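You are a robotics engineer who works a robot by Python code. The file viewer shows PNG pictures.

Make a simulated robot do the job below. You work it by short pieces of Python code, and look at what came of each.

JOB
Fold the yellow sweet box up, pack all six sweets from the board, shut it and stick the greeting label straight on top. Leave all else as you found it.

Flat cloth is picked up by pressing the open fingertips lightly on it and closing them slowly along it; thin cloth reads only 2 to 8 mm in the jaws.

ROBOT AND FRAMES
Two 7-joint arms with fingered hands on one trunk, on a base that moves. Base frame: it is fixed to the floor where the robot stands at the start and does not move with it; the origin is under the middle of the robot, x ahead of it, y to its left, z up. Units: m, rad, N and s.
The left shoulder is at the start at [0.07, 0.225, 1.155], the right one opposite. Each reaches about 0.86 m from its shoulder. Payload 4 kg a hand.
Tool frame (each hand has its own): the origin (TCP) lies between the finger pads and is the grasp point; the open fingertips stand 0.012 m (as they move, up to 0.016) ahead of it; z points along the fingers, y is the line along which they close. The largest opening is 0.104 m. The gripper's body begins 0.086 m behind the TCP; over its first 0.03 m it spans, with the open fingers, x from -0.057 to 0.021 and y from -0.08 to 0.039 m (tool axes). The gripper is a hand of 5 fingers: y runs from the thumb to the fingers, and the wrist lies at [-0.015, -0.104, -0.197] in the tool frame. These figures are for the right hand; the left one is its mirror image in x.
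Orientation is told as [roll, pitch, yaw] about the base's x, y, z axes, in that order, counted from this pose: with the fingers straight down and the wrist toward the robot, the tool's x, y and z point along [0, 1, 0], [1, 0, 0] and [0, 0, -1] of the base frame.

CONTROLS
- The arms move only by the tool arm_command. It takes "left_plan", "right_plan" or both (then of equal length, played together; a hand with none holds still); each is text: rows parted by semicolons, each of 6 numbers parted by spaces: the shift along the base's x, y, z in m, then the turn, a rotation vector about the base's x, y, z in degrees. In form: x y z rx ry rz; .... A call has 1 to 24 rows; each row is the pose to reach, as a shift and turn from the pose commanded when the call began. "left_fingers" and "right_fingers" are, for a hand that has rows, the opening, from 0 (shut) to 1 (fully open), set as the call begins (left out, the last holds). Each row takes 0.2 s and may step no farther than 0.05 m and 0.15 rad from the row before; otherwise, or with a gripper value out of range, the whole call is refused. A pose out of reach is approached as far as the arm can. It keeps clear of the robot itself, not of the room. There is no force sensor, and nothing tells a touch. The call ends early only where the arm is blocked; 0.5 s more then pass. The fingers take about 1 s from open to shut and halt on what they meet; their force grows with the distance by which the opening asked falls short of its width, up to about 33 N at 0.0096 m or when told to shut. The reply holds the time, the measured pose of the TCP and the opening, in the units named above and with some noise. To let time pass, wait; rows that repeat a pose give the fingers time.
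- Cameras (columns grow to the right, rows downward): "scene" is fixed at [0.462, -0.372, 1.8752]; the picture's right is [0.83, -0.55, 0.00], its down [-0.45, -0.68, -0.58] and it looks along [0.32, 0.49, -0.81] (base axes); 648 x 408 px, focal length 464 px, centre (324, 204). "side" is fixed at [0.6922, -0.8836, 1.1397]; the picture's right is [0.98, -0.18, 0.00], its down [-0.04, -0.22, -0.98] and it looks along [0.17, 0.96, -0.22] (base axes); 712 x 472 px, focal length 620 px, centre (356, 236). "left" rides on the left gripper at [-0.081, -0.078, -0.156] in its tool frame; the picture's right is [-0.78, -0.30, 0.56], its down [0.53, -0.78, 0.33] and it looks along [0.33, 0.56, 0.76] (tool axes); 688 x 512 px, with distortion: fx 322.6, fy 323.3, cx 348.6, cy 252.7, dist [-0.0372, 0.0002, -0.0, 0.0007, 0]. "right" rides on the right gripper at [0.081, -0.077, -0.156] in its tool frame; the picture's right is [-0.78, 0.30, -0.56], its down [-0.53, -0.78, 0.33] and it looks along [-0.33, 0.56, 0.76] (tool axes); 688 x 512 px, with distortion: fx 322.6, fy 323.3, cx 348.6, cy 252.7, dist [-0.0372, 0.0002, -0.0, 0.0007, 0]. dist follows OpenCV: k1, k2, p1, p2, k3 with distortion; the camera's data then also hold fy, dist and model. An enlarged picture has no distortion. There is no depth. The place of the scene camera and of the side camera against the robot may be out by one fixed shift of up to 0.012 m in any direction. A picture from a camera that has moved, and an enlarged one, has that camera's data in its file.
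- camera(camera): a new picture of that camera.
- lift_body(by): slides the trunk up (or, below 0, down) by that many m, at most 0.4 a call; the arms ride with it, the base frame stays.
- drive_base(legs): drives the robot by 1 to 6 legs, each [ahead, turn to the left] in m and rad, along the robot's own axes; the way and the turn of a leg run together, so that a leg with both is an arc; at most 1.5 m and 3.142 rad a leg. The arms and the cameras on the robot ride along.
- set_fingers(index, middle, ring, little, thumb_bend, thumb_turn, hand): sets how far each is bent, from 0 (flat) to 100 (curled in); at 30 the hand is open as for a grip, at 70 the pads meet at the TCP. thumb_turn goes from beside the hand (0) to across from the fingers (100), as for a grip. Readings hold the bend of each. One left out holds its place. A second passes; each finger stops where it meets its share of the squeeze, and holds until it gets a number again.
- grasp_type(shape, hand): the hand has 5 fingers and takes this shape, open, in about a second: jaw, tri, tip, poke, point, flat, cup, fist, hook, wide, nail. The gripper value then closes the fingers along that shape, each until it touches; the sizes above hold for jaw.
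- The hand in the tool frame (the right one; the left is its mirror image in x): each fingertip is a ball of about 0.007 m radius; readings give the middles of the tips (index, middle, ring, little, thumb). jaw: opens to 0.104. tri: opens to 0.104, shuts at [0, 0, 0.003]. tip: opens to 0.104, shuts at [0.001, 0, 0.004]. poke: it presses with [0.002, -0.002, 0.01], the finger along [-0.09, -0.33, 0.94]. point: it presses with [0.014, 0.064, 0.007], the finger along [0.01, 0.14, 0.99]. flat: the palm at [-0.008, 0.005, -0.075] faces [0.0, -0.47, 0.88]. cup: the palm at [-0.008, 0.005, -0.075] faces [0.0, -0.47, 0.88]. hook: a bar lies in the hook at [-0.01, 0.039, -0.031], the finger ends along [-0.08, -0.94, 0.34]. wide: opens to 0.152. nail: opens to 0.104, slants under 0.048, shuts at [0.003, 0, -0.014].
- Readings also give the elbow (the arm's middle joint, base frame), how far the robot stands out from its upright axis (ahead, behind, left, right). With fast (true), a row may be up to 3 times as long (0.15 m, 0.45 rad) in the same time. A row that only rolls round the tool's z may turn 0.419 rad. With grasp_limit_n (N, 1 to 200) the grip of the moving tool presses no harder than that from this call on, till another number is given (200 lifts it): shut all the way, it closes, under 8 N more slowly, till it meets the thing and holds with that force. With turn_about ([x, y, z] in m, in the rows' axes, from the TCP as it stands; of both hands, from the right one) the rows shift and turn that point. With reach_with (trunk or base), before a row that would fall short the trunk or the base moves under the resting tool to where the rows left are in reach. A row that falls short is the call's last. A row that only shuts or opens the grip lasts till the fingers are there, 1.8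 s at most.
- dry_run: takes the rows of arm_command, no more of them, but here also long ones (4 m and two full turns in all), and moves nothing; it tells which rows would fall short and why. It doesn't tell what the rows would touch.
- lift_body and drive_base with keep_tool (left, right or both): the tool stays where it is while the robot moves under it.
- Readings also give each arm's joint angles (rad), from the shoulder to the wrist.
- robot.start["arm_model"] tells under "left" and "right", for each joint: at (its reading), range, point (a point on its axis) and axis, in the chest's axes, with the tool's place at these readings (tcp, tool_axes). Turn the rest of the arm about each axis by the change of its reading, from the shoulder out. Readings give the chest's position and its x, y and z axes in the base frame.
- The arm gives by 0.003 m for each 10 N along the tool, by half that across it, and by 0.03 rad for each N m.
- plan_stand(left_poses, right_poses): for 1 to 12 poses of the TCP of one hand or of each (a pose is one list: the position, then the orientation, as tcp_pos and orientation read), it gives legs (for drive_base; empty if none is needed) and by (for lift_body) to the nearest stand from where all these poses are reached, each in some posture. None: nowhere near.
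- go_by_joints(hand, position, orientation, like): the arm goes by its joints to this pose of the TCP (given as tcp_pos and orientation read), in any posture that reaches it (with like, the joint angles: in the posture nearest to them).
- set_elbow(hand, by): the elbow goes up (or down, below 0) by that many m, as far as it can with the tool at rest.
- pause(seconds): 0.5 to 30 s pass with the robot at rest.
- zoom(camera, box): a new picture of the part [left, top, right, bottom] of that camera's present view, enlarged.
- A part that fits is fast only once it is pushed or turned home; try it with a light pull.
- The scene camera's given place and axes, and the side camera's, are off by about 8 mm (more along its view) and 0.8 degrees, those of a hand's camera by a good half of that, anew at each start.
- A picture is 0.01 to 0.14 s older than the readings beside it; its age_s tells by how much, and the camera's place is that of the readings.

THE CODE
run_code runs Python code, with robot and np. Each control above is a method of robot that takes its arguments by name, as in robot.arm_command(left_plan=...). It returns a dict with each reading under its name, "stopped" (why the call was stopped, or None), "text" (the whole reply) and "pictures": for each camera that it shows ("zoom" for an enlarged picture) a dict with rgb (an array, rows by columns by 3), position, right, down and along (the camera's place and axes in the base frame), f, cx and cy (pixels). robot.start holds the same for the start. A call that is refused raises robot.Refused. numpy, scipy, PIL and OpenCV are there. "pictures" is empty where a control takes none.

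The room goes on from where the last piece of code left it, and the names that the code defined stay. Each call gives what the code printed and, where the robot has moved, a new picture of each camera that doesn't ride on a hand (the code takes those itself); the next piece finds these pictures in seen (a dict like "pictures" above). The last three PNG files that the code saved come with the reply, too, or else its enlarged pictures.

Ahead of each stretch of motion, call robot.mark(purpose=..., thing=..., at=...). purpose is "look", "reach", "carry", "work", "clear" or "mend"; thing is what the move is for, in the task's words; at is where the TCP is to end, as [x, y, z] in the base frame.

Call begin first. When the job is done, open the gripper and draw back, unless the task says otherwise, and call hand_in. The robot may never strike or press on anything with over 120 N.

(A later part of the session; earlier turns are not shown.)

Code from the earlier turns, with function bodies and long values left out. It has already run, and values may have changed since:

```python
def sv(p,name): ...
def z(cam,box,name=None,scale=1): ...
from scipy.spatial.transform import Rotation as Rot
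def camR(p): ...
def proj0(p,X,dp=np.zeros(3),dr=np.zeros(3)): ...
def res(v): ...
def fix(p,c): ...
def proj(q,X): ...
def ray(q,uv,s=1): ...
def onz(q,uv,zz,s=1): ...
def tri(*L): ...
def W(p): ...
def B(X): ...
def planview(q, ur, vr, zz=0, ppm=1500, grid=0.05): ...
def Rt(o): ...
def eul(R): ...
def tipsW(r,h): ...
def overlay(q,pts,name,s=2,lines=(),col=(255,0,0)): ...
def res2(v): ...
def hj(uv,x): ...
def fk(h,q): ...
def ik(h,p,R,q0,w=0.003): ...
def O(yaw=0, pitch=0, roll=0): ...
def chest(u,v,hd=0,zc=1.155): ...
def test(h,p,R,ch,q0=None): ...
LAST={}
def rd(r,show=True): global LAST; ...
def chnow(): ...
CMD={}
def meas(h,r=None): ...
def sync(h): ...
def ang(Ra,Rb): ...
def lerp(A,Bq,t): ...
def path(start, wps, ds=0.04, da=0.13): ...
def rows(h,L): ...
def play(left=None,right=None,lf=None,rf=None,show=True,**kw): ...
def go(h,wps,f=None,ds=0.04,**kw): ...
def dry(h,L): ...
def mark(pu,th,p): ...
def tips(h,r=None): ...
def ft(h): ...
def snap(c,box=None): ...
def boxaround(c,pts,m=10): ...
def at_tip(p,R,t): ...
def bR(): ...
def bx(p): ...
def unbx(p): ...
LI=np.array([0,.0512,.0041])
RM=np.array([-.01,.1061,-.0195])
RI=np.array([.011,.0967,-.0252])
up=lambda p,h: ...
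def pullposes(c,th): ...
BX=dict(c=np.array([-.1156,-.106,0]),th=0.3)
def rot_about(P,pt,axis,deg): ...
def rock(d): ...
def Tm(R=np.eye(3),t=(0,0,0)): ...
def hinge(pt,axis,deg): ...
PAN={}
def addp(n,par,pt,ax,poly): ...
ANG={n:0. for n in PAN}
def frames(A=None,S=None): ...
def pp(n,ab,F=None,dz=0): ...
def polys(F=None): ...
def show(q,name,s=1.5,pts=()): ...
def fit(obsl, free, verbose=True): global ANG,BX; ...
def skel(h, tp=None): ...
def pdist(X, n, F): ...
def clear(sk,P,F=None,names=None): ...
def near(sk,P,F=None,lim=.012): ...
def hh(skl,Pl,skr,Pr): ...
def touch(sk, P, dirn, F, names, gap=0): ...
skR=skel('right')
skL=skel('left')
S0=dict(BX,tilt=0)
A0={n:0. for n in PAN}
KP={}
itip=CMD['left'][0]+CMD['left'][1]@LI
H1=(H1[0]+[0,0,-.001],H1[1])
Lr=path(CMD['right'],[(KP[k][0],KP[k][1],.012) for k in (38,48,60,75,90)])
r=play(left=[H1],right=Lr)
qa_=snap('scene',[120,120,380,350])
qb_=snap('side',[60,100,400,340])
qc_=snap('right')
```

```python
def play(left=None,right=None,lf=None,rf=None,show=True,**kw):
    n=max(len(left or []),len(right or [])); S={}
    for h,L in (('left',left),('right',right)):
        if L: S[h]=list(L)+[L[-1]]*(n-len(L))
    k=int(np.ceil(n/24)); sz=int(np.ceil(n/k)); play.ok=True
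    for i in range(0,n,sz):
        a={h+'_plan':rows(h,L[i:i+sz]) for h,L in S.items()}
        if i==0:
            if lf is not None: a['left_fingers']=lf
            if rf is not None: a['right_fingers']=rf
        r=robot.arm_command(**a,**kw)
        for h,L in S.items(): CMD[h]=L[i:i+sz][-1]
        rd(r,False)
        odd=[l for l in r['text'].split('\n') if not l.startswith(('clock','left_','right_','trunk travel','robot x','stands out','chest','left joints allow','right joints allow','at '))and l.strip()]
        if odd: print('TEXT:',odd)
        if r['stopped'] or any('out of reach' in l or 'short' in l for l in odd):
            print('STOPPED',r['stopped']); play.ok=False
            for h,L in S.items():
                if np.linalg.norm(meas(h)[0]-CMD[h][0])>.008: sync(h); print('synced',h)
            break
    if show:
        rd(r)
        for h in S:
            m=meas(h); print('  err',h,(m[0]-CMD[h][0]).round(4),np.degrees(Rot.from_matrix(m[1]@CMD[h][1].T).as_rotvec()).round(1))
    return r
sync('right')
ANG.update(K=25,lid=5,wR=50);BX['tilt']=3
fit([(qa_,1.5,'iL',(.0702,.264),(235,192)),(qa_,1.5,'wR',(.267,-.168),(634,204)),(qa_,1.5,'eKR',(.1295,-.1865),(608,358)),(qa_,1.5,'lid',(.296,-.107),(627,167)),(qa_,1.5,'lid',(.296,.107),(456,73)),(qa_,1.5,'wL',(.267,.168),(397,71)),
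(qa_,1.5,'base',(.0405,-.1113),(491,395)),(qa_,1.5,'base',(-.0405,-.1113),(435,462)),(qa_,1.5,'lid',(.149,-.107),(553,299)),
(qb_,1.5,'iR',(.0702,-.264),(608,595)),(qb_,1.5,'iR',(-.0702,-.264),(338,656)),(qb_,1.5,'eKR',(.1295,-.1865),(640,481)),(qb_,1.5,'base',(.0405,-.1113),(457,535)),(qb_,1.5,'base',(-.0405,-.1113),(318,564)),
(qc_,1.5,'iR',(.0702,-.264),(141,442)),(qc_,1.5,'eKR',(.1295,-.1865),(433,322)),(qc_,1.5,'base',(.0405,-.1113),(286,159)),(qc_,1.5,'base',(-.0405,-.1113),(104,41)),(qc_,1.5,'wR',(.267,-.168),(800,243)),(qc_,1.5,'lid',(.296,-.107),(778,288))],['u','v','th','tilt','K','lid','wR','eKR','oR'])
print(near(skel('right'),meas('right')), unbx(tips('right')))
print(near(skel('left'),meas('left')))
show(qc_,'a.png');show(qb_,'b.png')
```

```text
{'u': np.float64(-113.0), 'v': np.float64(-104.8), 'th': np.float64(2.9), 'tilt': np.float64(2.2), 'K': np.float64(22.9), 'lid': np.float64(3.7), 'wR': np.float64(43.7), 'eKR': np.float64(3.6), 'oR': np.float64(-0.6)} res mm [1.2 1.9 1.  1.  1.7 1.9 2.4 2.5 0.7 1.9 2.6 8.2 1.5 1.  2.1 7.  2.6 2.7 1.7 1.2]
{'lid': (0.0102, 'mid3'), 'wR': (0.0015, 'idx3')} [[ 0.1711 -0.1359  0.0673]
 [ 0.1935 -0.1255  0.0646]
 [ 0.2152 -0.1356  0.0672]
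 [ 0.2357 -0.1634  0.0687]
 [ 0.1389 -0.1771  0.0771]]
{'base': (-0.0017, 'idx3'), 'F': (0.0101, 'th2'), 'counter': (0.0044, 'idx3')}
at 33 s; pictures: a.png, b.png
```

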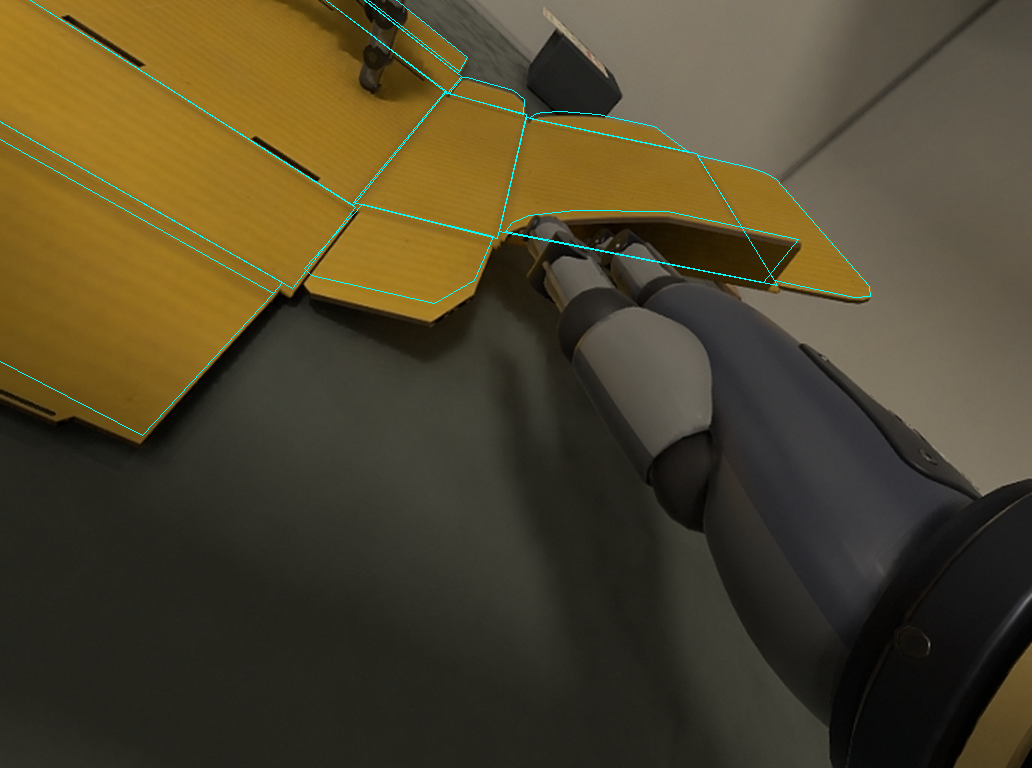

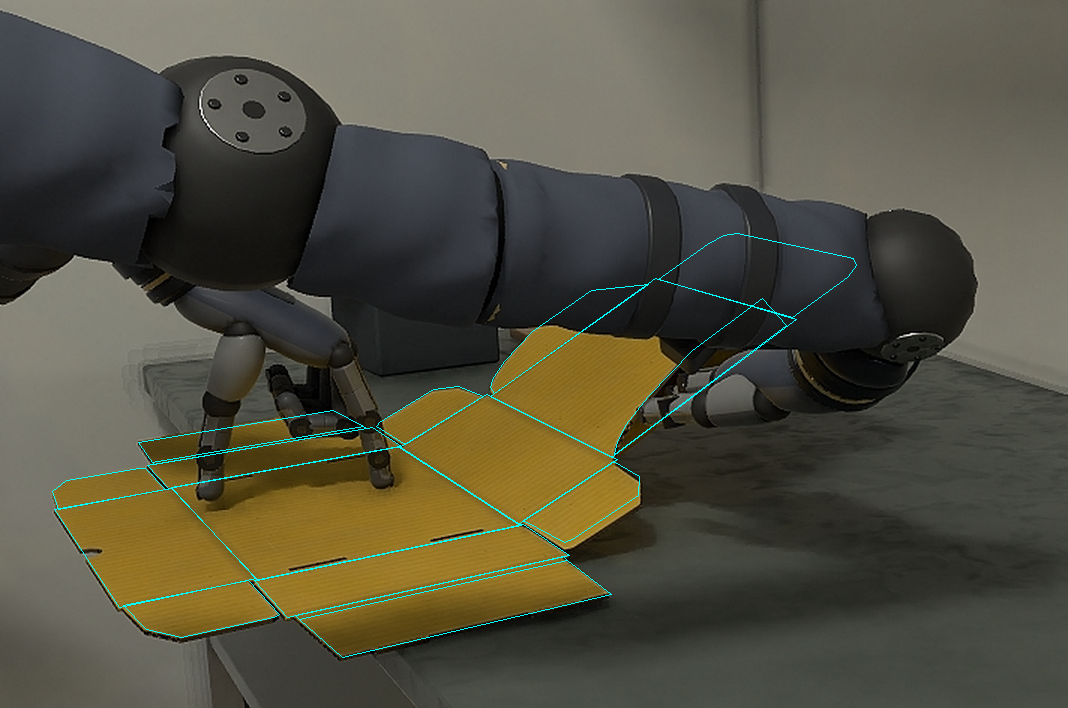

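```python
def reach(h,P_):
    c,Rc=chnow(); sh=c+Rc@np.array([.0698,.225 if h=='left' else -.225,0]); wr=P_[0]+P_[1]@np.array([-.015 if h=='right' else .015,-.104,-.197]); return round(float(np.linalg.norm(wr-sh)),3)
print('now',reach('right',meas('right')))
ANG.update(eKR=0,oR=0,F=0); S0=dict(BX,tilt=1.5); A0={n:0. for n in PAN}; KP={}
for key,thK,r_,b_,yaw,pit,rol in (('a',23,.105,-.113,84,20,-14),('b',24,.098,-.092,82,20,-18),('c',36,.098,-.086,86,20,-18),('d',50,.098,-.084,90,19,-14),('e',65,.098,-.082,95,17,-8),('f',80,.098,-.08,99,15,-3),('g',90,.098,-.08,102,14,0),('h',100,.096,-.08,104,13,0),('i',110,.094,-.08,106,12,0)):
    F=frames(dict(A0,K=thK,lid=5,wR=30),S0); t=np.radians(thK+3); Rr=O(yaw,pit,rol)
    P_=(at_tip(bx([.076+r_*np.cos(t),b_,r_*np.sin(t)]),Rr,RI),Rr)
    P_=touch(skR,P_,bR()@[-np.sin(t),0,np.cos(t)],F,['K','lid']+(['wR'] if key=='a' else [])); KP[key]=P_
    print(key,thK,unbx(P_[0]+P_[1]@RI).round(3),unbx(P_[0]+P_[1]@RM).round(3),near(skR,P_,F),reach('right',P_),'| L',near(skL,CMD['left'],F,.03))
Lr=path(CMD['right'],[(KP[k][0],KP[k][1],.012) for k in 'abcdefg']); dry('right',Lr)
```

```text
now 0.641
a 23 [ 0.173 -0.113  0.041] [ 0.196 -0.107  0.043] {'lid': (0.0013, 'idx3'), 'eKR': (0.0025, 'th2'), 'wR': (0.0001, 'mid1')} 0.589 | L {'base': (-0.0055, 'idx3'), 'F': (0.0066, 'th2'), 'counter': (-0.0002, 'idx3')}
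b 24 [ 0.172 -0.092  0.027] [ 0.195 -0.088  0.031] {'K': (0.0011, 'th2'), 'lid': (0.0001, 'idx2'), 'eKR': (-0.0096, 'th2'), 'wR': (-0.0012, 'mid1')} 0.572 | L {'base': (-0.0055, 'idx3'), 'F': (0.0066, 'th2'), 'counter': (-0.0002, 'idx3')}
c 36 [ 0.171 -0.086  0.039] [ 0.193 -0.08   0.043] {'K': (0.0001, 'th2'), 'lid': (0.0067, 'idx2'), 'eKR': (-0.0069, 'th2'), 'wR': (0.0071, 'idx2')} 0.583 | L {'base': (-0.0055, 'idx3'), 'F': (0.0066, 'th2'), 'counter': (-0.0002, 'idx3')}
d 50 [ 0.151 -0.084  0.066] [ 0.174 -0.076  0.069] {'K': (0.0043, 'th2'), 'lid': (0.0001, 'idx2'), 'eKR': (0.0029, 'th2'), 'wR': (-0.0059, 'th2')} 0.581 | L {'base': (-0.0055, 'idx3'), 'F': (0.0066, 'th2'), 'counter': (-0.0002, 'idx3')}
e 65 [ 0.127 -0.082  0.085] [ 0.148 -0.071  0.085] {'lid': (0.0, 'idx2'), 'wR': (-0.0091, 'th2')} 0.588 | L {'base': (-0.0055, 'idx3'), 'F': (0.0066, 'th2'), 'counter': (-0.0002, 'idx3')}
f 80 [ 0.097 -0.08   0.096] [ 0.117 -0.068  0.094] {'lid': (0.0, 'idx2'), 'wR': (-0.0088, 'th2')} 0.585 | L {'base': (-0.0055, 'idx3'), 'F': (0.0066, 'th2'), 'counter': (-0.0002, 'idx3')}
g 90 [ 0.08  -0.08   0.098] [ 0.099 -0.066  0.095] {'lid': (0.0001, 'idx3'), 'wR': (-0.009, 'th2')} 0.587 | L {'base': (-0.0055, 'idx3'), 'F': (0.0066, 'th2'), 'counter': (-0.0002, 'idx3')}
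h 100 [ 0.063 -0.08   0.096] [ 0.082 -0.066  0.092] {'lid': (0.0001, 'idx3'), 'wR': (-0.0048, 'th2')} 0.579 | L {'base': (-0.0055, 'idx3'), 'F': (0.0066, 'th2'), 'K': (0.0282, 'mid1'), 'lid': (0.0171, 'palm'), 'counter': (-0.0002, 'idx3')}
i 110 [ 0.048 -0.08   0.09 ] [ 0.066 -0.065  0.087] {'lid': (0.0001, 'idx3'), 'wR': (-0.0, 'th2')} 0.571 | L {'base': (-0.0055, 'idx3'), 'F': (0.0066, 'th2'), 'K': (0.0168, 'mid1'), 'lid': (-0.0005, 'palm'), 'tuck': (0.0233, 'wrist'), 'wL': (0.0266, 'palm'), 'counter': (-0.0002, 'idx3')}
dry right 18 every row is in reach
at 33 s; pictures: scene, side
```

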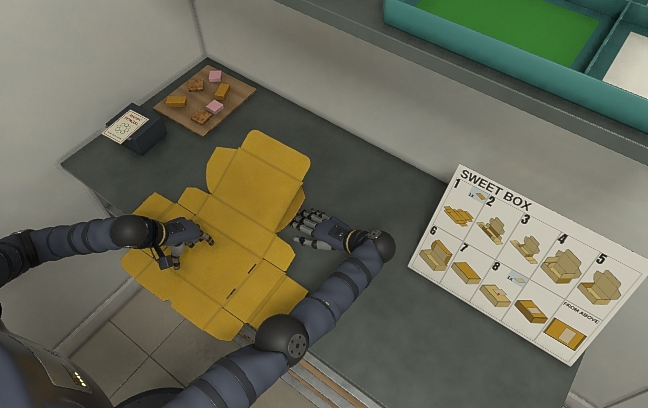

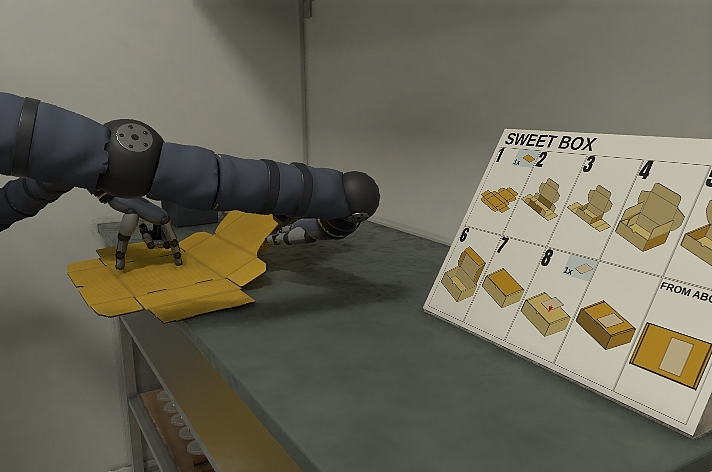

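```python
KP={}
for key,thK,r_,b_,yaw,pit,rol,wa in (('a',23,.116,-.113,90,19,-10,36),('b',25,.116,-.096,91,19,-13,32),('c',36,.112,-.093,95,19,-15,30),('d',50,.106,-.092,101,18,-14,30),('e',65,.102,-.091,106,16,-10,30),('f',80,.10,-.09,109,14,-6,30),('g',90,.10,-.088,110,13,-3,30),('h',100,.098,-.086,110,12,0,30),('i',110,.094,-.085,110,12,0,30)):
    F=frames(dict(A0,K=thK,lid=5,wR=wa),S0); t=np.radians(thK+3); Rr=O(yaw,pit,rol)
    P_=(at_tip(bx([.076+r_*np.cos(t),b_,r_*np.sin(t)]),Rr,RI),Rr)
    P_=touch(skR,P_,bR()@[-np.sin(t),0,np.cos(t)],F,['K','lid']+(['wR'] if key=='a' else [])); KP[key]=P_
    print(key,thK,unbx(P_[0]+P_[1]@RI).round(3),unbx(P_[0]+P_[1]@RM).round(3),near(skR,P_,F),reach('right',P_))
Lr=path(CMD['right'],[(KP[k][0],KP[k][1],.012) for k in 'abcdefg']); dry('right',Lr)
```

```text
a 23 [ 0.182 -0.113  0.047] [ 0.204 -0.105  0.049] {'lid': (0.0001, 'idx3'), 'wR': (0.0006, 'idx3')} 0.629
b 25 [ 0.185 -0.096  0.042] [ 0.207 -0.088  0.044] {'lid': (0.0001, 'idx2'), 'eKR': (0.0089, 'th2'), 'wR': (0.0005, 'idx2')} 0.628
c 36 [ 0.172 -0.093  0.059] [ 0.194 -0.083  0.062] {'lid': (0.0001, 'idx2'), 'eKR': (0.0103, 'th2'), 'wR': (0.0006, 'idx2')} 0.622
d 50 [ 0.15  -0.092  0.077] [ 0.171 -0.08   0.079] {'lid': (0.0001, 'idx2'), 'wR': (-0.0013, 'th2')} 0.622
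e 65 [ 0.124 -0.091  0.091] [ 0.143 -0.077  0.091] {'lid': (-0.0, 'idx2'), 'wR': (-0.0028, 'th2')} 0.622
f 80 [ 0.097 -0.09   0.098] [ 0.115 -0.074  0.097] {'lid': (0.0001, 'idx3'), 'wR': (-0.0014, 'th2')} 0.614
g 90 [ 0.08  -0.088  0.1  ] [ 0.097 -0.072  0.098] {'lid': (0.0001, 'idx3'), 'wR': (0.001, 'th2')} 0.608
h 100 [ 0.063 -0.086  0.098] [ 0.08  -0.07   0.094] {'lid': (0.0001, 'idx3'), 'wR': (0.0035, 'th2')} 0.599
i 110 [ 0.048 -0.085  0.09 ] [ 0.065 -0.069  0.087] {'lid': (0.0, 'idx3'), 'wR': (0.0057, 'th2')} 0.586
dry right 17 every row is in reach
at 33 s; pictures: scene, side
```

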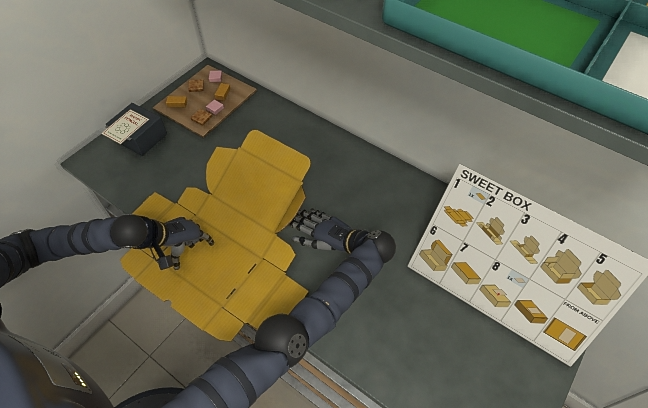

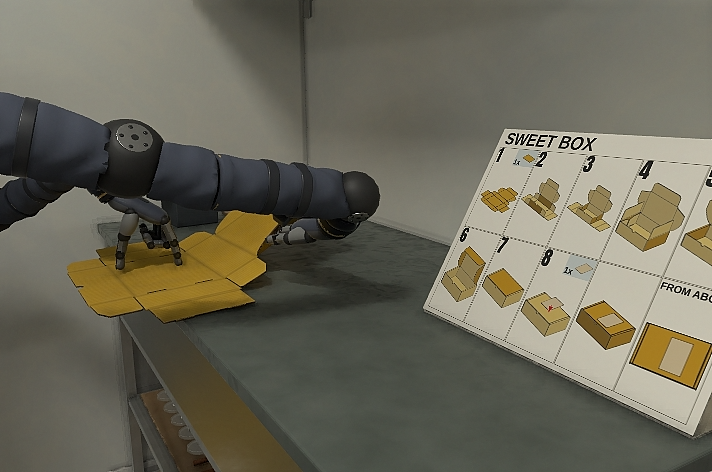

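```python
Lr=path(CMD['right'],[(KP[k][0],KP[k][1],.012) for k in 'abcde'])
mark('work','back wall of the sweet box',KP['g'][0])
r=play(left=[(CMD['left'][0]+[0,0,-.0015],CMD['left'][1])],right=Lr); print(unbx(tips('left')[[0,4]])); ft('right')
ANG.update(K=65,lid=5,wR=30);BX['tilt']=1.5
qa_=snap('scene',[120,120,380,350]); show(qa_,'a.png'); qc_=snap('right'); show(qc_,'b.png')
```

```text
t 35.6 stopped: None chest [-0.598 -0.2    0.33 ]
  left [-0.13  -0.075  0.014] ypr [-9.6 -1.5 -0.5] w 0.0905 q [ 0.51  0.6  -0.76  2.18  0.41 -1.58  0.79] el [-0.38  0.2   0.1 ]
  right [ 0.053  -0.2694  0.0401] ypr [106.   16.1  -9.7] w 0.0961 q [ 1.13  0.19 -0.68  0.62  1.62 -1.52 -1.69] el [-0.23 -0.47  0.2 ]
  err left [0.0005 0.0011 0.0053] [-0.2 -1.   0.4]
  err right [-0.0006 -0.0008 -0.002 ] [0.  0.3 0.1]
[[ 0.034   0.0201  0.0085]
 [-0.0656  0.0416  0.0127]]
right flat [0.0, 1.0, 0.0, 2.0, 71.0, 0.0] [[0.0126, 0.0961, -0.0278], [-0.0095, 0.1053, -0.0187], [-0.0333, 0.0981, -0.024], [-0.0532, 0.0744, -0.0337], [0.0405, 0.0574, -0.0472]]
at 36 s; pictures: scene, side, a.png, b.png
```

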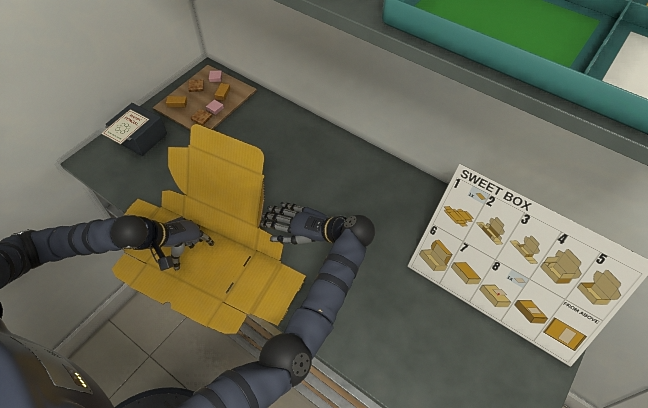

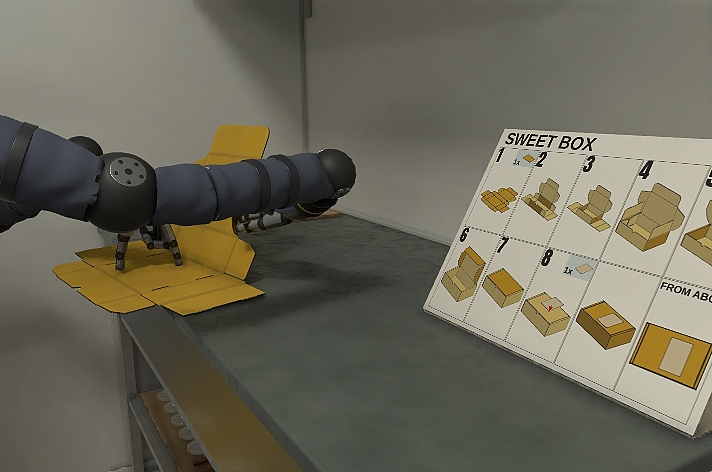

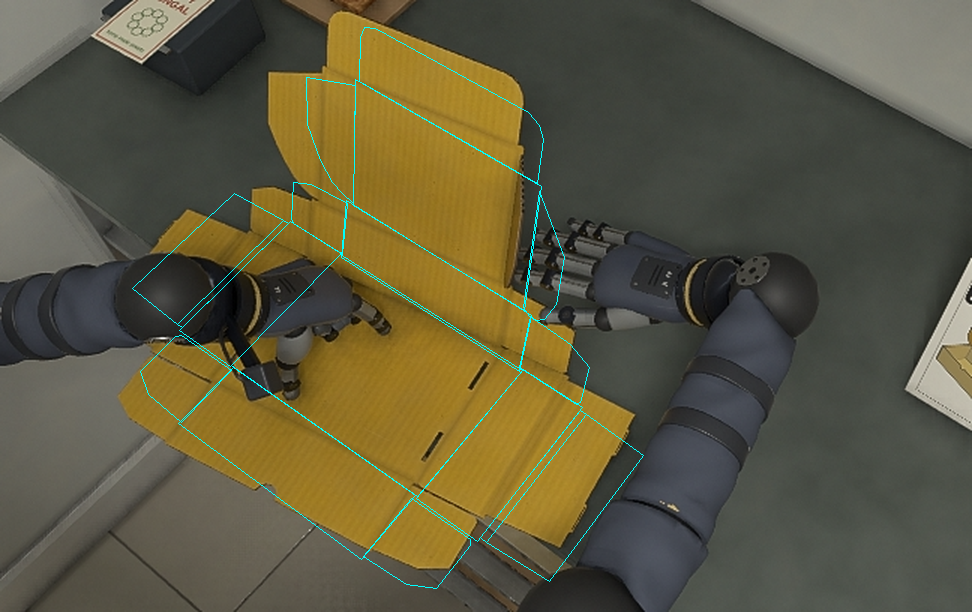

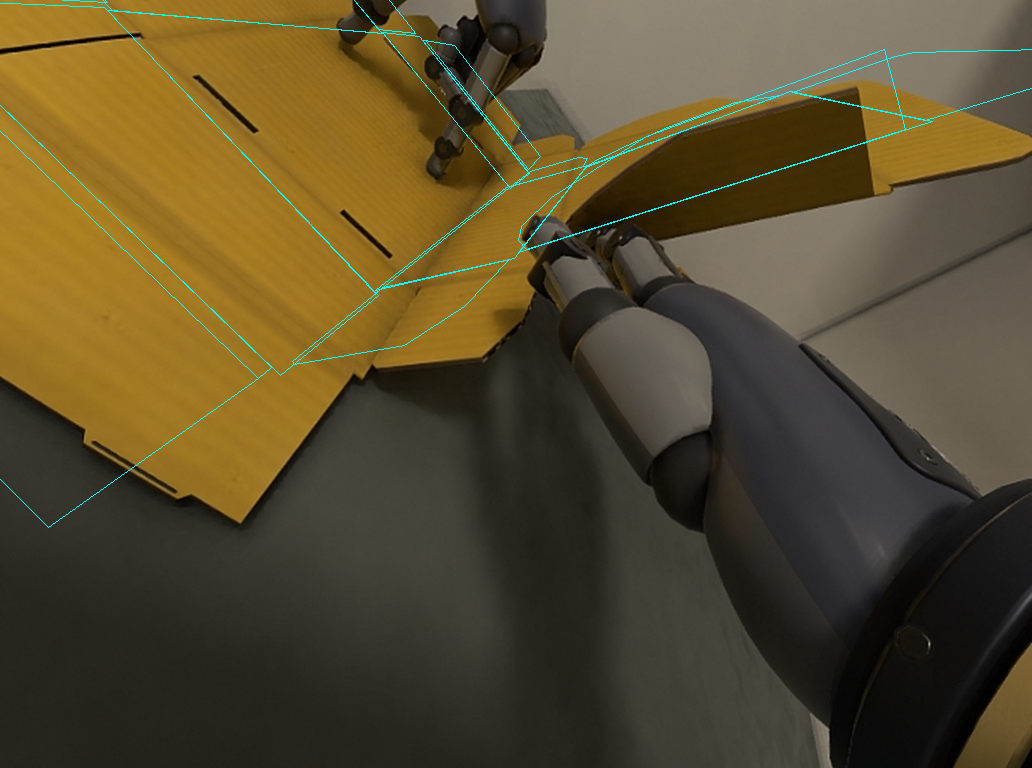

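```python
ANG.update(K=55,wR=55)
fit([(qa_,1.5,'iL',(.0702,.264),(188,210)),(qa_,1.5,'iR',(.0702,-.264),(635,413)),(qa_,1.5,'iR',(-.0702,-.264),(562,548)),(qa_,1.5,'eFR',(-.1295,-.1865),(443,568)),(qa_,1.5,'eFL',(-.1295,.1865),(118,402)),(qa_,1.5,'wL',(.267,.168),(268,72)),(qa_,1.5,'lid',(.296,.107),(325,67)),(qa_,1.5,'lid',(.296,-.107),(523,147)),
(qa_,1.5,'base',(.0405,-.1113),(479,376)),(qa_,1.5,'base',(-.0405,-.1113),(432,446)),(qa_,1.5,'eKL',(.1295,.1865),(252,189)),
(qc_,1.5,'iR',(.0702,-.264),(241,521)),(qc_,1.5,'eKR',(.1295,-.1865),(483,360)),(qc_,1.5,'base',(.0405,-.1113),(366,234)),(qc_,1.5,'base',(-.0405,-.1113),(225,104)),(qc_,1.5,'wR',(.267,-.168),(857,88)),(qc_,1.5,'lid',(.296,-.107),(889,190))],['u','v','th','tilt','K','lid','wR','eKR'])
print(near(skel('right'),meas('right')), unbx(tips('right')))
print(near(skel('left'),meas('left')),unbx(tips('left')[[0,4]]))
show(qc_,'a.png'); qb_=snap('side',[40,110,340,330]); show(qb_,'b.png')
```

```text
{'u': np.float64(-120.5), 'v': np.float64(-87.4), 'th': np.float64(10.8), 'tilt': np.float64(1.7), 'K': np.float64(59.7), 'lid': np.float64(2.7), 'wR': np.float64(55.0), 'eKR': np.float64(-3.8)} res mm [1.6 1.3 1.4 7.1 4.9 2.6 0.6 1.3 0.4 1.5 0.9 3.  1.2 3.1 4.1 0.1 0.8]
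{'lid': (0.0056, 'mid3'), 'wR': (0.004, 'idx3')} [[ 0.1114 -0.128   0.091 ]
 [ 0.1337 -0.1156  0.0885]
 [ 0.157  -0.123   0.0954]
 [ 0.1773 -0.1477  0.1012]
 [ 0.0845 -0.1718  0.0941]]
{'base': (-0.0005, 'idx3'), 'counter': (0.005, 'idx3')} [[ 0.0406 -0.0034  0.0085]
 [-0.0551  0.0317  0.0127]]
at 36 s; pictures: a.png, b.png
```

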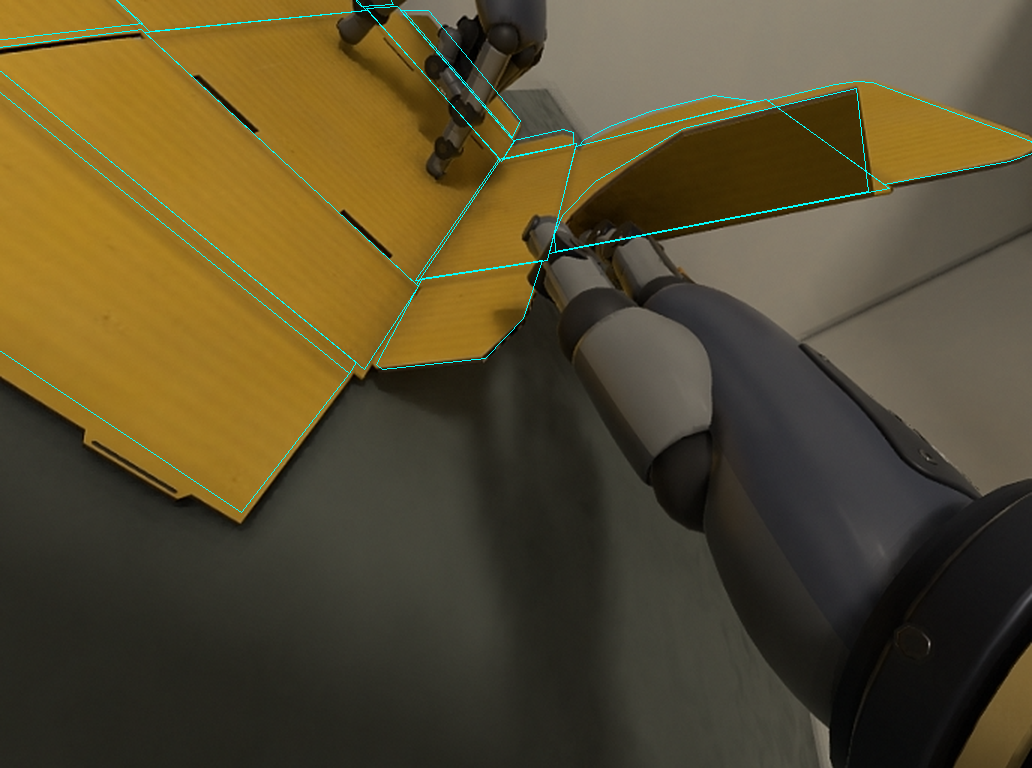

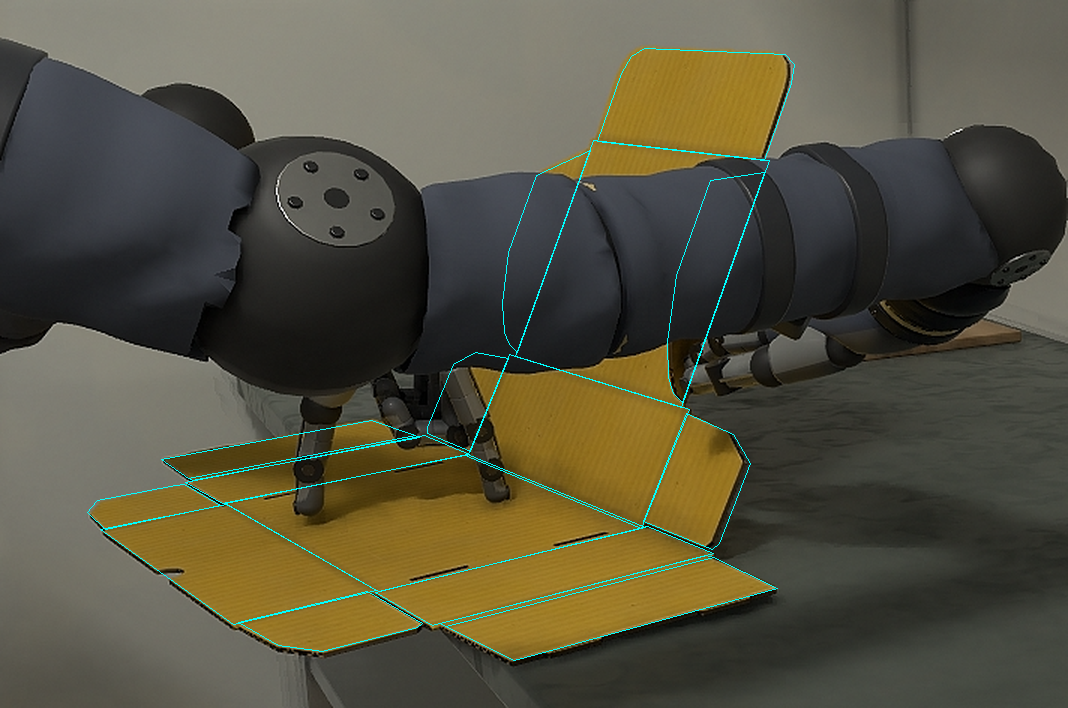

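```python
mark('work','back wall of the sweet box',CMD['right'][0])
before={h:meas(h) for h in CMD}
r=rd(robot.drive_base(legs=[[0.06,0]],keep_tool='both')); 
print([l for l in r['text'].split('\n') if not l.startswith(('left_','right_'))])
for h in CMD: print(h,meas(h)[0]-before[h][0],meas(h)[0]-CMD[h][0])
qc_=snap('right'); show(qc_,'a.png',1.2)
```

```text
t 38.2 stopped: None chest [-0.539 -0.2    0.332]
  left [-0.1296 -0.0758  0.013 ] ypr [-9.9 -1.7 -0.6] w 0.0902 q [ 0.4   0.65 -0.78  2.37  0.34 -1.64  0.86] el [-0.35  0.21  0.09]
  right [ 0.0514 -0.2688  0.0406] ypr [106.1  16.1  -9.6] w 0.0 q [ 0.92  0.36 -0.68  1.13  1.64 -1.46 -1.44] el [-0.21 -0.53  0.16]
['clock: 38.2', 'trunk travel left (down, up): [-0.65, 0.29]', 'robot x, y, heading: [0.1609, 0.0355, 0.332]', 'stands out: [0.668, 0.27, 0.492, 0.407]', 'chest position: [0.1628, 0.0369, 1.1555]', 'chest axes: [[0.9445, 0.3286, 0.0002], [-0.3286, 0.9445, 0.0004], [-0.0001, -0.0005, 1.0]]']
right [-0.0016  0.0007  0.0005] [-0.0022 -0.0002 -0.0015]
left [ 0.0004 -0.0008 -0.001 ] [0.0009 0.0003 0.0043]
at 38 s; pictures: scene, side, a.png
```

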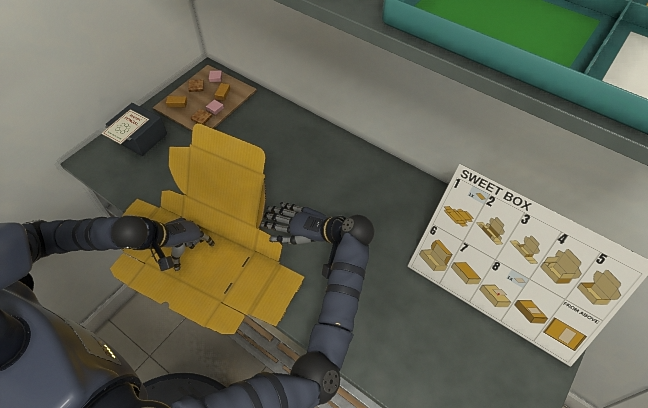

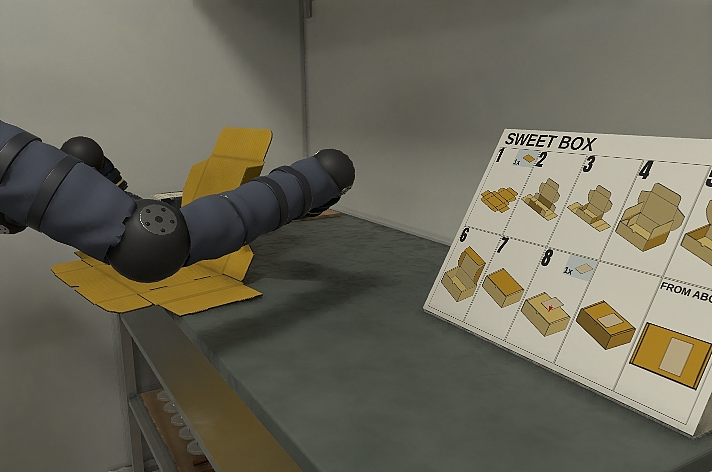

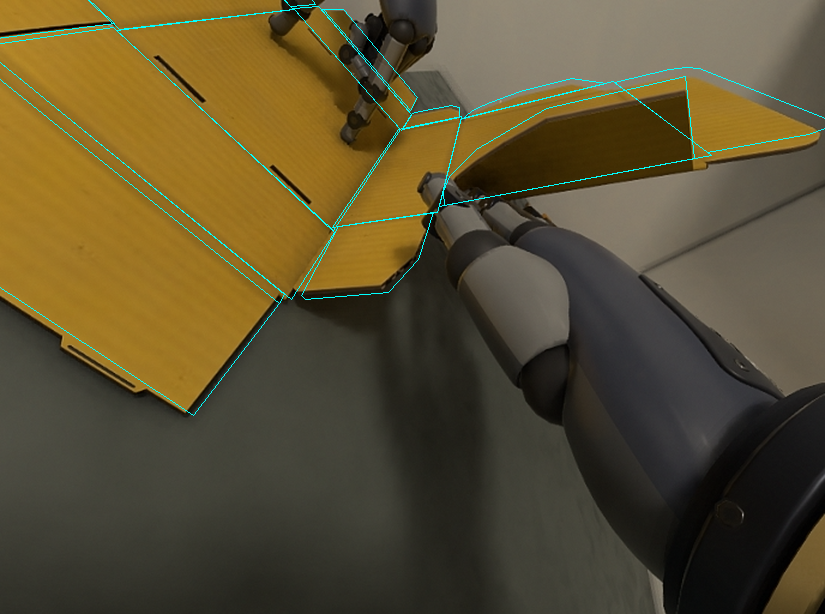

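```python
ft('right')
Rr=O(108,17,-10)
P_=(at_tip(bx([.165,-.135,.078]),Rr,RI),Rr); print(reach('right',P_))
mark('reach','lid of the sweet box',P_[0])
r=go('right',[P_],ds=.015); ft('right'); print(unbx(tips('left')[[0,4]]))
qa_=snap('scene',[110,110,370,340]); show(qa_,'a.png'); qc_=snap('right'); show(qc_,'b.png')
```

```text
right flat [0.0, 1.0, 0.0, 2.0, 71.0, 0.0] [[0.0116, 0.0968, -0.0237], [-0.011, 0.1057, -0.019], [-0.0333, 0.0981, -0.024], [-0.0544, 0.074, -0.0336], [0.0405, 0.0574, -0.0472]]
0.625
t 39.5 stopped: None chest [-0.538 -0.2    0.332]
  left [-0.129  -0.0746  0.0116] ypr [-9.8 -1.5 -0.6] w 0.0907 q [ 0.4   0.65 -0.78  2.37  0.34 -1.64  0.87] el [-0.35  0.21  0.09]
  right [ 0.1061 -0.2638  0.0267] ypr [108.   17.   -9.9] w 0.0 q [ 1.12  0.17 -0.69  0.58  1.64 -1.52 -1.75] el [-0.17 -0.47  0.2 ]
  err right [-0.0018  0.002  -0.0011] [-0.1  0.1  0.1]
right flat [0.0, 1.0, 0.0, 2.0, 71.0, 0.0] [[0.0132, 0.1, -0.0298], [-0.011, 0.1057, -0.019], [-0.0333, 0.0981, -0.024], [-0.0544, 0.074, -0.0336], [0.0405, 0.0574, -0.0472]]
[[ 0.0416 -0.0034  0.0061]
 [-0.054   0.0321  0.0103]]
at 40 s; pictures: scene, side, a.png, b.png
```

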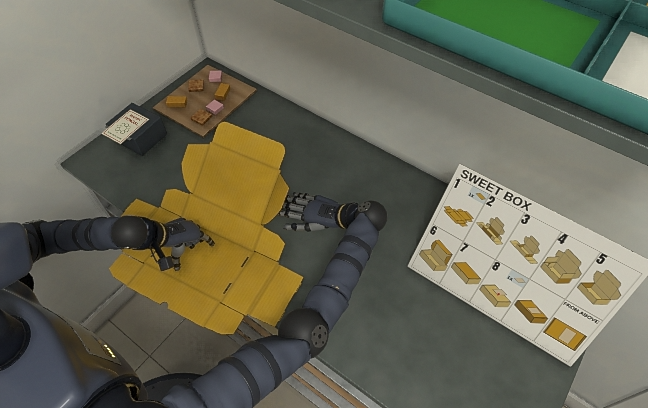

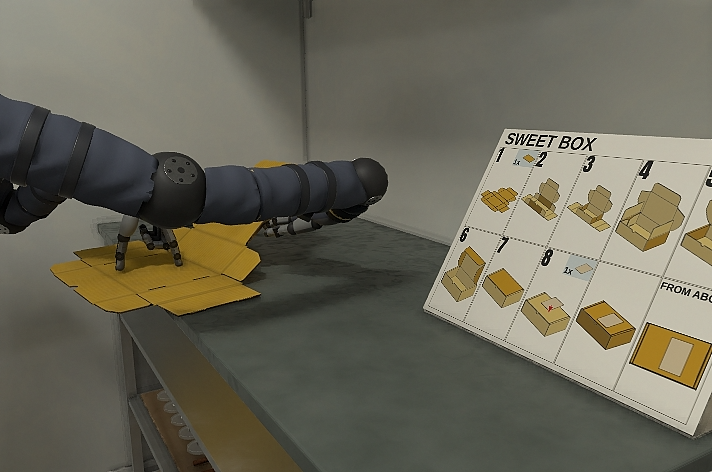

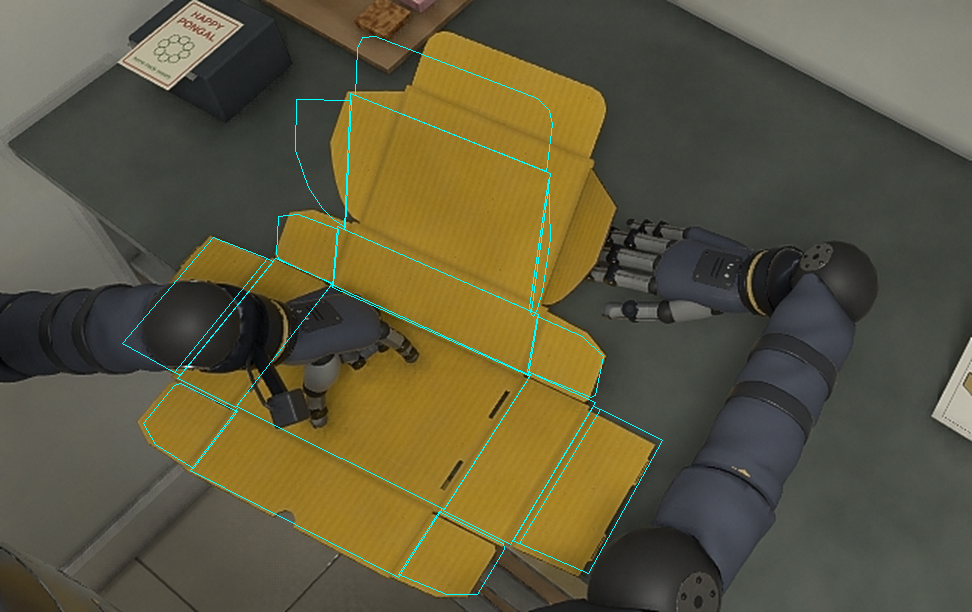

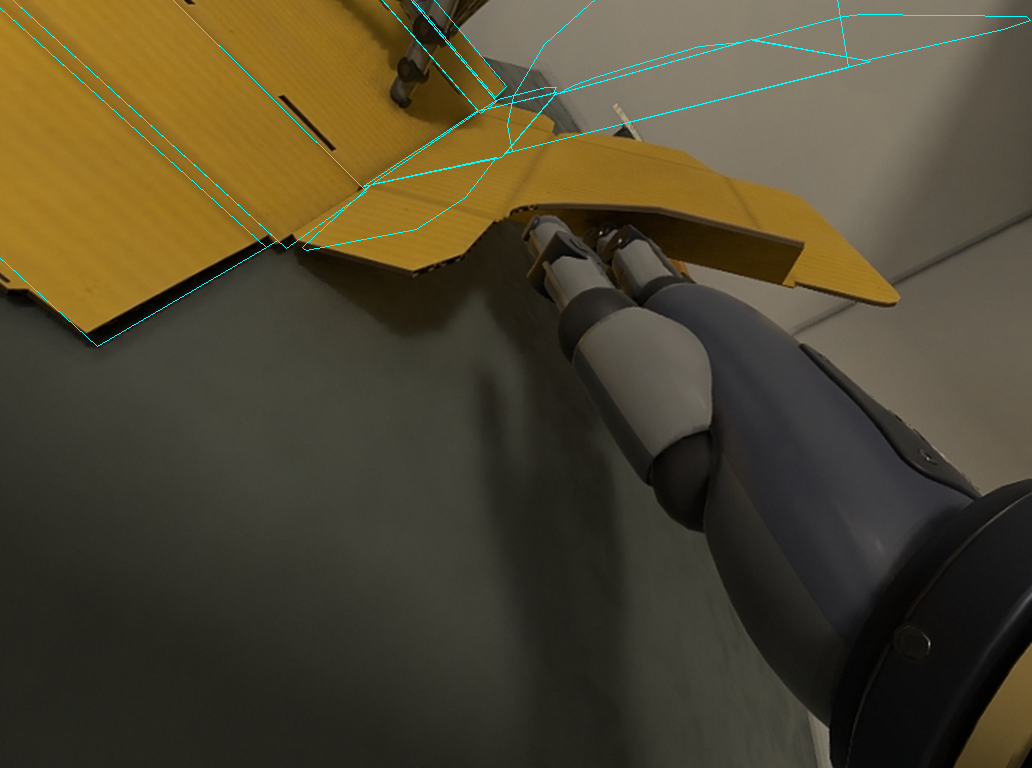

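```python
ANG.update(K=38,wR=30);BX['tilt']=0
fit([(qa_,1.5,'iL',(.0702,.264),(207,237)),(qa_,1.5,'iR',(.0702,-.264),(656,445)),(qa_,1.5,'iR',(-.0702,-.264),(583,575)),(qa_,1.5,'wL',(.267,.168),(345,92)),(qa_,1.5,'lid',(.296,.107),(406,86)),(qa_,1.5,'lid',(.296,-.107),(594,161)),(qa_,1.5,'wR',(.267,-.168),(616,209)),
(qa_,1.5,'base',(.0405,-.1113),(499,404)),(qa_,1.5,'base',(-.0405,-.1113),(452,475)),(qa_,1.5,'eKR',(.1295,-.1865),(606,360)),
(qc_,1.5,'iR',(.0702,-.264),(88,332)),(qc_,1.5,'eKR',(.1295,-.1865),(412,271)),(qc_,1.5,'base',(.0405,-.1113),(307,122)),(qc_,1.5,'wR',(.267,-.168),(803,242)),(qc_,1.5,'lid',(.296,-.107),(795,285))],['u','v','th','tilt','K','lid','wR','eKR'])
print(near(skel('right'),meas('right')), unbx(tips('right')))
print(near(skel('left'),meas('left')),unbx(tips('left')[[0,4]]))
z('right',[340,110,480,200],'a.png',1.3)
```

```text
{'u': np.float64(-124.7), 'v': np.float64(-83.8), 'th': np.float64(10.6), 'tilt': np.float64(0.5), 'K': np.float64(39.6), 'lid': np.float64(-2.8), 'wR': np.float64(33.0), 'eKR': np.float64(-2.3)} res mm [2.9 0.3 1.9 2.  0.6 1.1 1.3 1.3 1.2 4.2 0.8 0.7 0.6 1.4 3. ]
{'lid': (0.0113, 'mid3'), 'wR': (0.0001, 'idx3')} [[ 0.1646 -0.1346  0.0818]
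 [ 0.1891 -0.1239  0.0772]
 [ 0.2113 -0.1309  0.0834]
 [ 0.2338 -0.1551  0.0888]
 [ 0.1408 -0.1825  0.0813]]
{'base': (-0.0015, 'idx3'), 'counter': (0.0026, 'idx3')} [[ 0.0451 -0.0075  0.0061]
 [-0.0506  0.0276  0.0103]]
at 40 s; pictures: a.png
```

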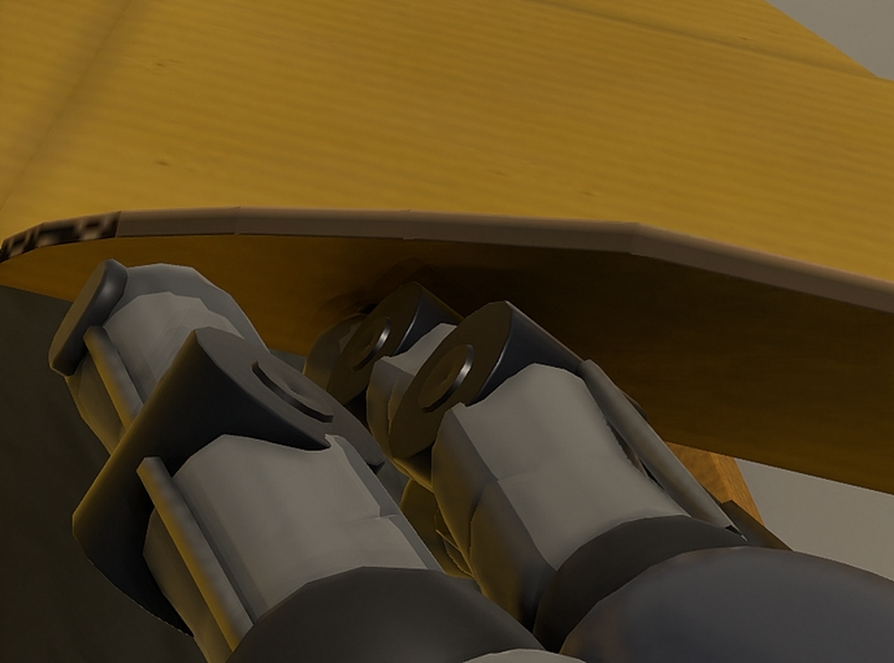

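```python
ANG.update(eKR=0); S0=dict(BX,tilt=.5); KP={}; TB=BX['th']
Rr=O(TB+88,19,-14); KP['0']=(at_tip(bx([.178,-.135,.04]),Rr,RI),Rr); KP['1']=(at_tip(bx([.178,-.083,.036]),Rr,RI),Rr)
for k in '01': print(k,near(skR,KP[k],frames(dict(A0,K=30,lid=-3,wR=25),S0),.02),reach('right',KP[k]))
for key,thK,r_,b_,yaw,pit,rol in (('c',38,.112,-.08,92,19,-15),('d',52,.115,-.08,98,18,-14),('e',66,.118,-.08,104,16,-10),('f',80,.12,-.08,108,14,-6),('g',92,.12,-.08,108,13,-3),('h',104,.12,-.08,108,12,0),('i',116,.12,-.08,108,12,0),('j',124,.12,-.08,108,12,0)):
    F=frames(dict(A0,K=thK,lid=5,wR=30),S0); t=np.radians(thK+3); Rr=O(TB+yaw,pit,rol)
    P_=(at_tip(bx([.076+r_*np.cos(t),b_,r_*np.sin(t)]),Rr,RI),Rr)
    P_=touch(skR,P_,bR()@[-np.sin(t),0,np.cos(t)],F,['K','lid']); KP[key]=P_
    print(key,thK,unbx(P_[0]+P_[1]@RI).round(3),near(skR,P_,F),reach('right',P_),'| L',{k:v for k,v in near(skL,meas('left'),F,.02).items() if k not in('base','counter')})
```

```text
0 {'eKR': (0.0082, 'th2'), 'wR': (0.0123, 'mid1')} 0.597
1 {'K': (0.0006, 'th2'), 'lid': (-0.0061, 'mid2'), 'eKR': (-0.0008, 'th2'), 'wR': (-0.0065, 'mid1')} 0.591
c 38 [ 0.176 -0.08   0.056] {'K': (0.009, 'th2'), 'lid': (0.0001, 'idx2'), 'eKR': (0.0104, 'th2'), 'wR': (-0.0012, 'th2')} 0.596 | L {'F': (0.0189, 'th2')}
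d 52 [ 0.158 -0.08   0.083] {'lid': (0.0001, 'idx2'), 'wR': (-0.0045, 'th2')} 0.597 | L {'F': (0.0189, 'th2')}
e 66 [ 0.13  -0.08   0.105] {'lid': (0.0001, 'idx2'), 'wR': (-0.0066, 'th2')} 0.598 | L {'F': (0.0189, 'th2')}
f 80 [ 0.1   -0.08   0.118] {'lid': (-0.0, 'idx3'), 'wR': (-0.0048, 'th2')} 0.59 | L {'F': (0.0189, 'th2')}
g 92 [ 0.075 -0.08   0.12 ] {'lid': (0.0001, 'idx3'), 'wR': (-0.002, 'th2')} 0.572 | L {'F': (0.0189, 'th2'), 'lid': (0.0191, 'palm')}
h 104 [ 0.05  -0.08   0.118] {'lid': (0.0001, 'idx3'), 'wR': (0.0021, 'th2')} 0.555 | L {'F': (0.0189, 'th2'), 'K': (0.0126, 'mid1'), 'lid': (-0.0018, 'palm')}
i 116 [ 0.026 -0.08   0.109] {'lid': (0.0, 'idx3'), 'wR': (0.0053, 'th2')} 0.533 | L {'F': (0.0189, 'th2'), 'K': (-0.0008, 'mid1'), 'lid': (-0.0141, 'palm'), 'tuck': (-0.0151, 'wrist')}
j 124 [ 0.011 -0.08   0.101] {'lid': (0.0, 'idx3'), 'wR': (0.0076, 'th2')} 0.52 | L {'F': (0.0189, 'th2'), 'K': (-0.0087, 'mid1'), 'lid': (-0.0327, 'wrist'), 'tuck': (-0.0505, 'wrist'), 'wL': (0.0181, 'wrist')}
at 40 s; pictures: none, as the robot has not moved
```

```python
mark('work','base of the sweet box',CMD['left'][0])
r=rd(robot.set_fingers(thumb_turn=25,hand='left'),False); ft('left'); print(unbx(tips('left')))
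skL=skel('left'); Pm=meas('left'); itip=CMD['left'][0]+CMD['left'][1]@LI
for pit in (24,30):
    P_=rot_about(Pm,Pm[0]+Pm[1]@LI,bR()@[0,-1,0],pit)
    for k in (116,124,130): print(pit,k,near(skL,P_,frames(dict(A0,K=k,lid=5,wR=30),S0),.015))
    print(reach('left',P_),test('left',P_[0],P_[1],chnow(),LAST['left_joint angles']))
```

```text
left fingers [35.0, 93.0, 95.0, 96.0, 35.0, 63.0] [[0.0004, 0.0508, 0.0042], [0.0095, -0.0035, -0.047], [0.0248, -0.0071, -0.0556], [0.0363, -0.0088, -0.0624], [-0.0575, -0.0515, -0.0118]]
[[ 0.0451 -0.0078  0.006 ]
 [-0.0011  0.0196  0.0587]
 [ 0.0011  0.0352  0.0672]
 [ 0.0037  0.0465  0.0739]
 [-0.0704 -0.0265  0.0255]]
24 116 {'base': (-0.0088, 'th2'), 'F': (-0.0014, 'th2'), 'lid': (0.012, 'palm'), 'counter': (0.0025, 'idx3')}
24 124 {'base': (-0.0088, 'th2'), 'F': (-0.0014, 'th2'), 'K': (0.0128, 'mid1'), 'lid': (-0.0034, 'palm'), 'counter': (0.0025, 'idx3')}
24 130 {'base': (-0.0088, 'th2'), 'F': (-0.0014, 'th2'), 'K': (0.0059, 'mid1'), 'lid': (-0.013, 'palm'), 'counter': (0.0025, 'idx3')}
0.271 (array([ 0.1967,  0.7205, -0.9993,  2.3962, -0.3658, -1.375 ,  0.9872]), np.float64(8.183472806253238e-05), array([-0.405 ,  0.2295,  0.0799]), array([-0.2941, -0.0546,  0.1391]))
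30 116 {'base': (-0.0086, 'th2'), 'F': (-0.0011, 'th2'), 'counter': (0.0024, 'idx3')}
30 124 {'base': (-0.0086, 'th2'), 'F': (-0.0011, 'th2'), 'K': (0.0132, 'idx3'), 'lid': (0.0057, 'palm'), 'counter': (0.0024, 'idx3')}
30 130 {'base': (-0.0086, 'th2'), 'F': (-0.0011, 'th2'), 'K': (0.0106, 'idx3'), 'lid': (-0.006, 'palm'), 'counter': (0.0024, 'idx3')}
0.281 (array([ 0.1631,  0.7315, -1.0565,  2.363 , -0.5502, -1.3178,  1.053 ]), np.float64(0.00010310222422614586), array([-0.4148,  0.2319,  0.0797]), array([-0.3067, -0.0569,  0.1168]))
at 41 s; pictures: scene, side
```

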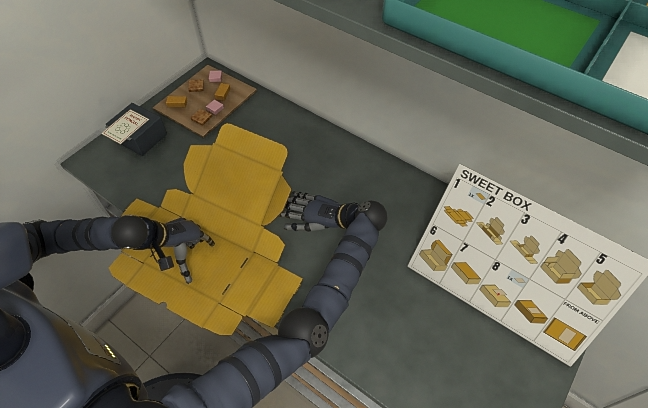

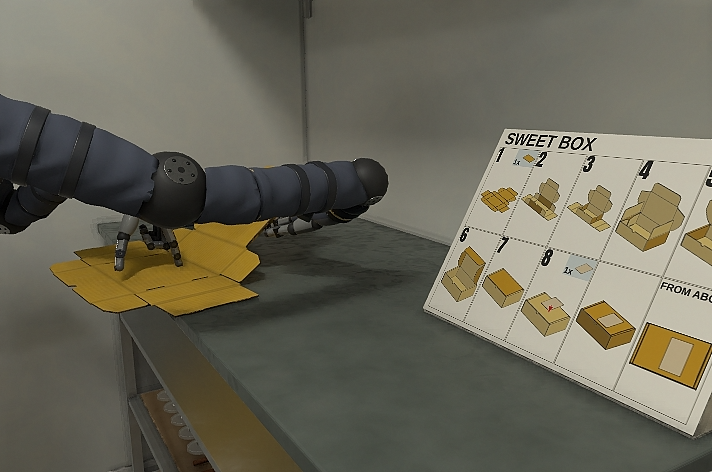

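```python
r=rd(robot.set_fingers(thumb_turn=0,thumb_bend=70,hand='left'),False); ft('left'); print(unbx(tips('left')))
q=snap('scene',[130,190,250,310]); overlay(q,tipsW(LAST,'left'),'a.png',1)
```

```text
left fingers [35.0, 93.0, 95.0, 96.0, 79.0, 38.0] [[0.0004, 0.0508, 0.0042], [0.0095, -0.0035, -0.047], [0.0248, -0.0071, -0.0556], [0.0363, -0.0088, -0.0624], [-0.0746, 0.0012, -0.0275]]
[[ 0.0451 -0.0077  0.0058]
 [-0.0011  0.0197  0.0585]
 [ 0.0011  0.0353  0.067 ]
 [ 0.0037  0.0467  0.0737]
 [-0.0266 -0.0608  0.0397]]
at 42 s; pictures: scene, side, a.png
```

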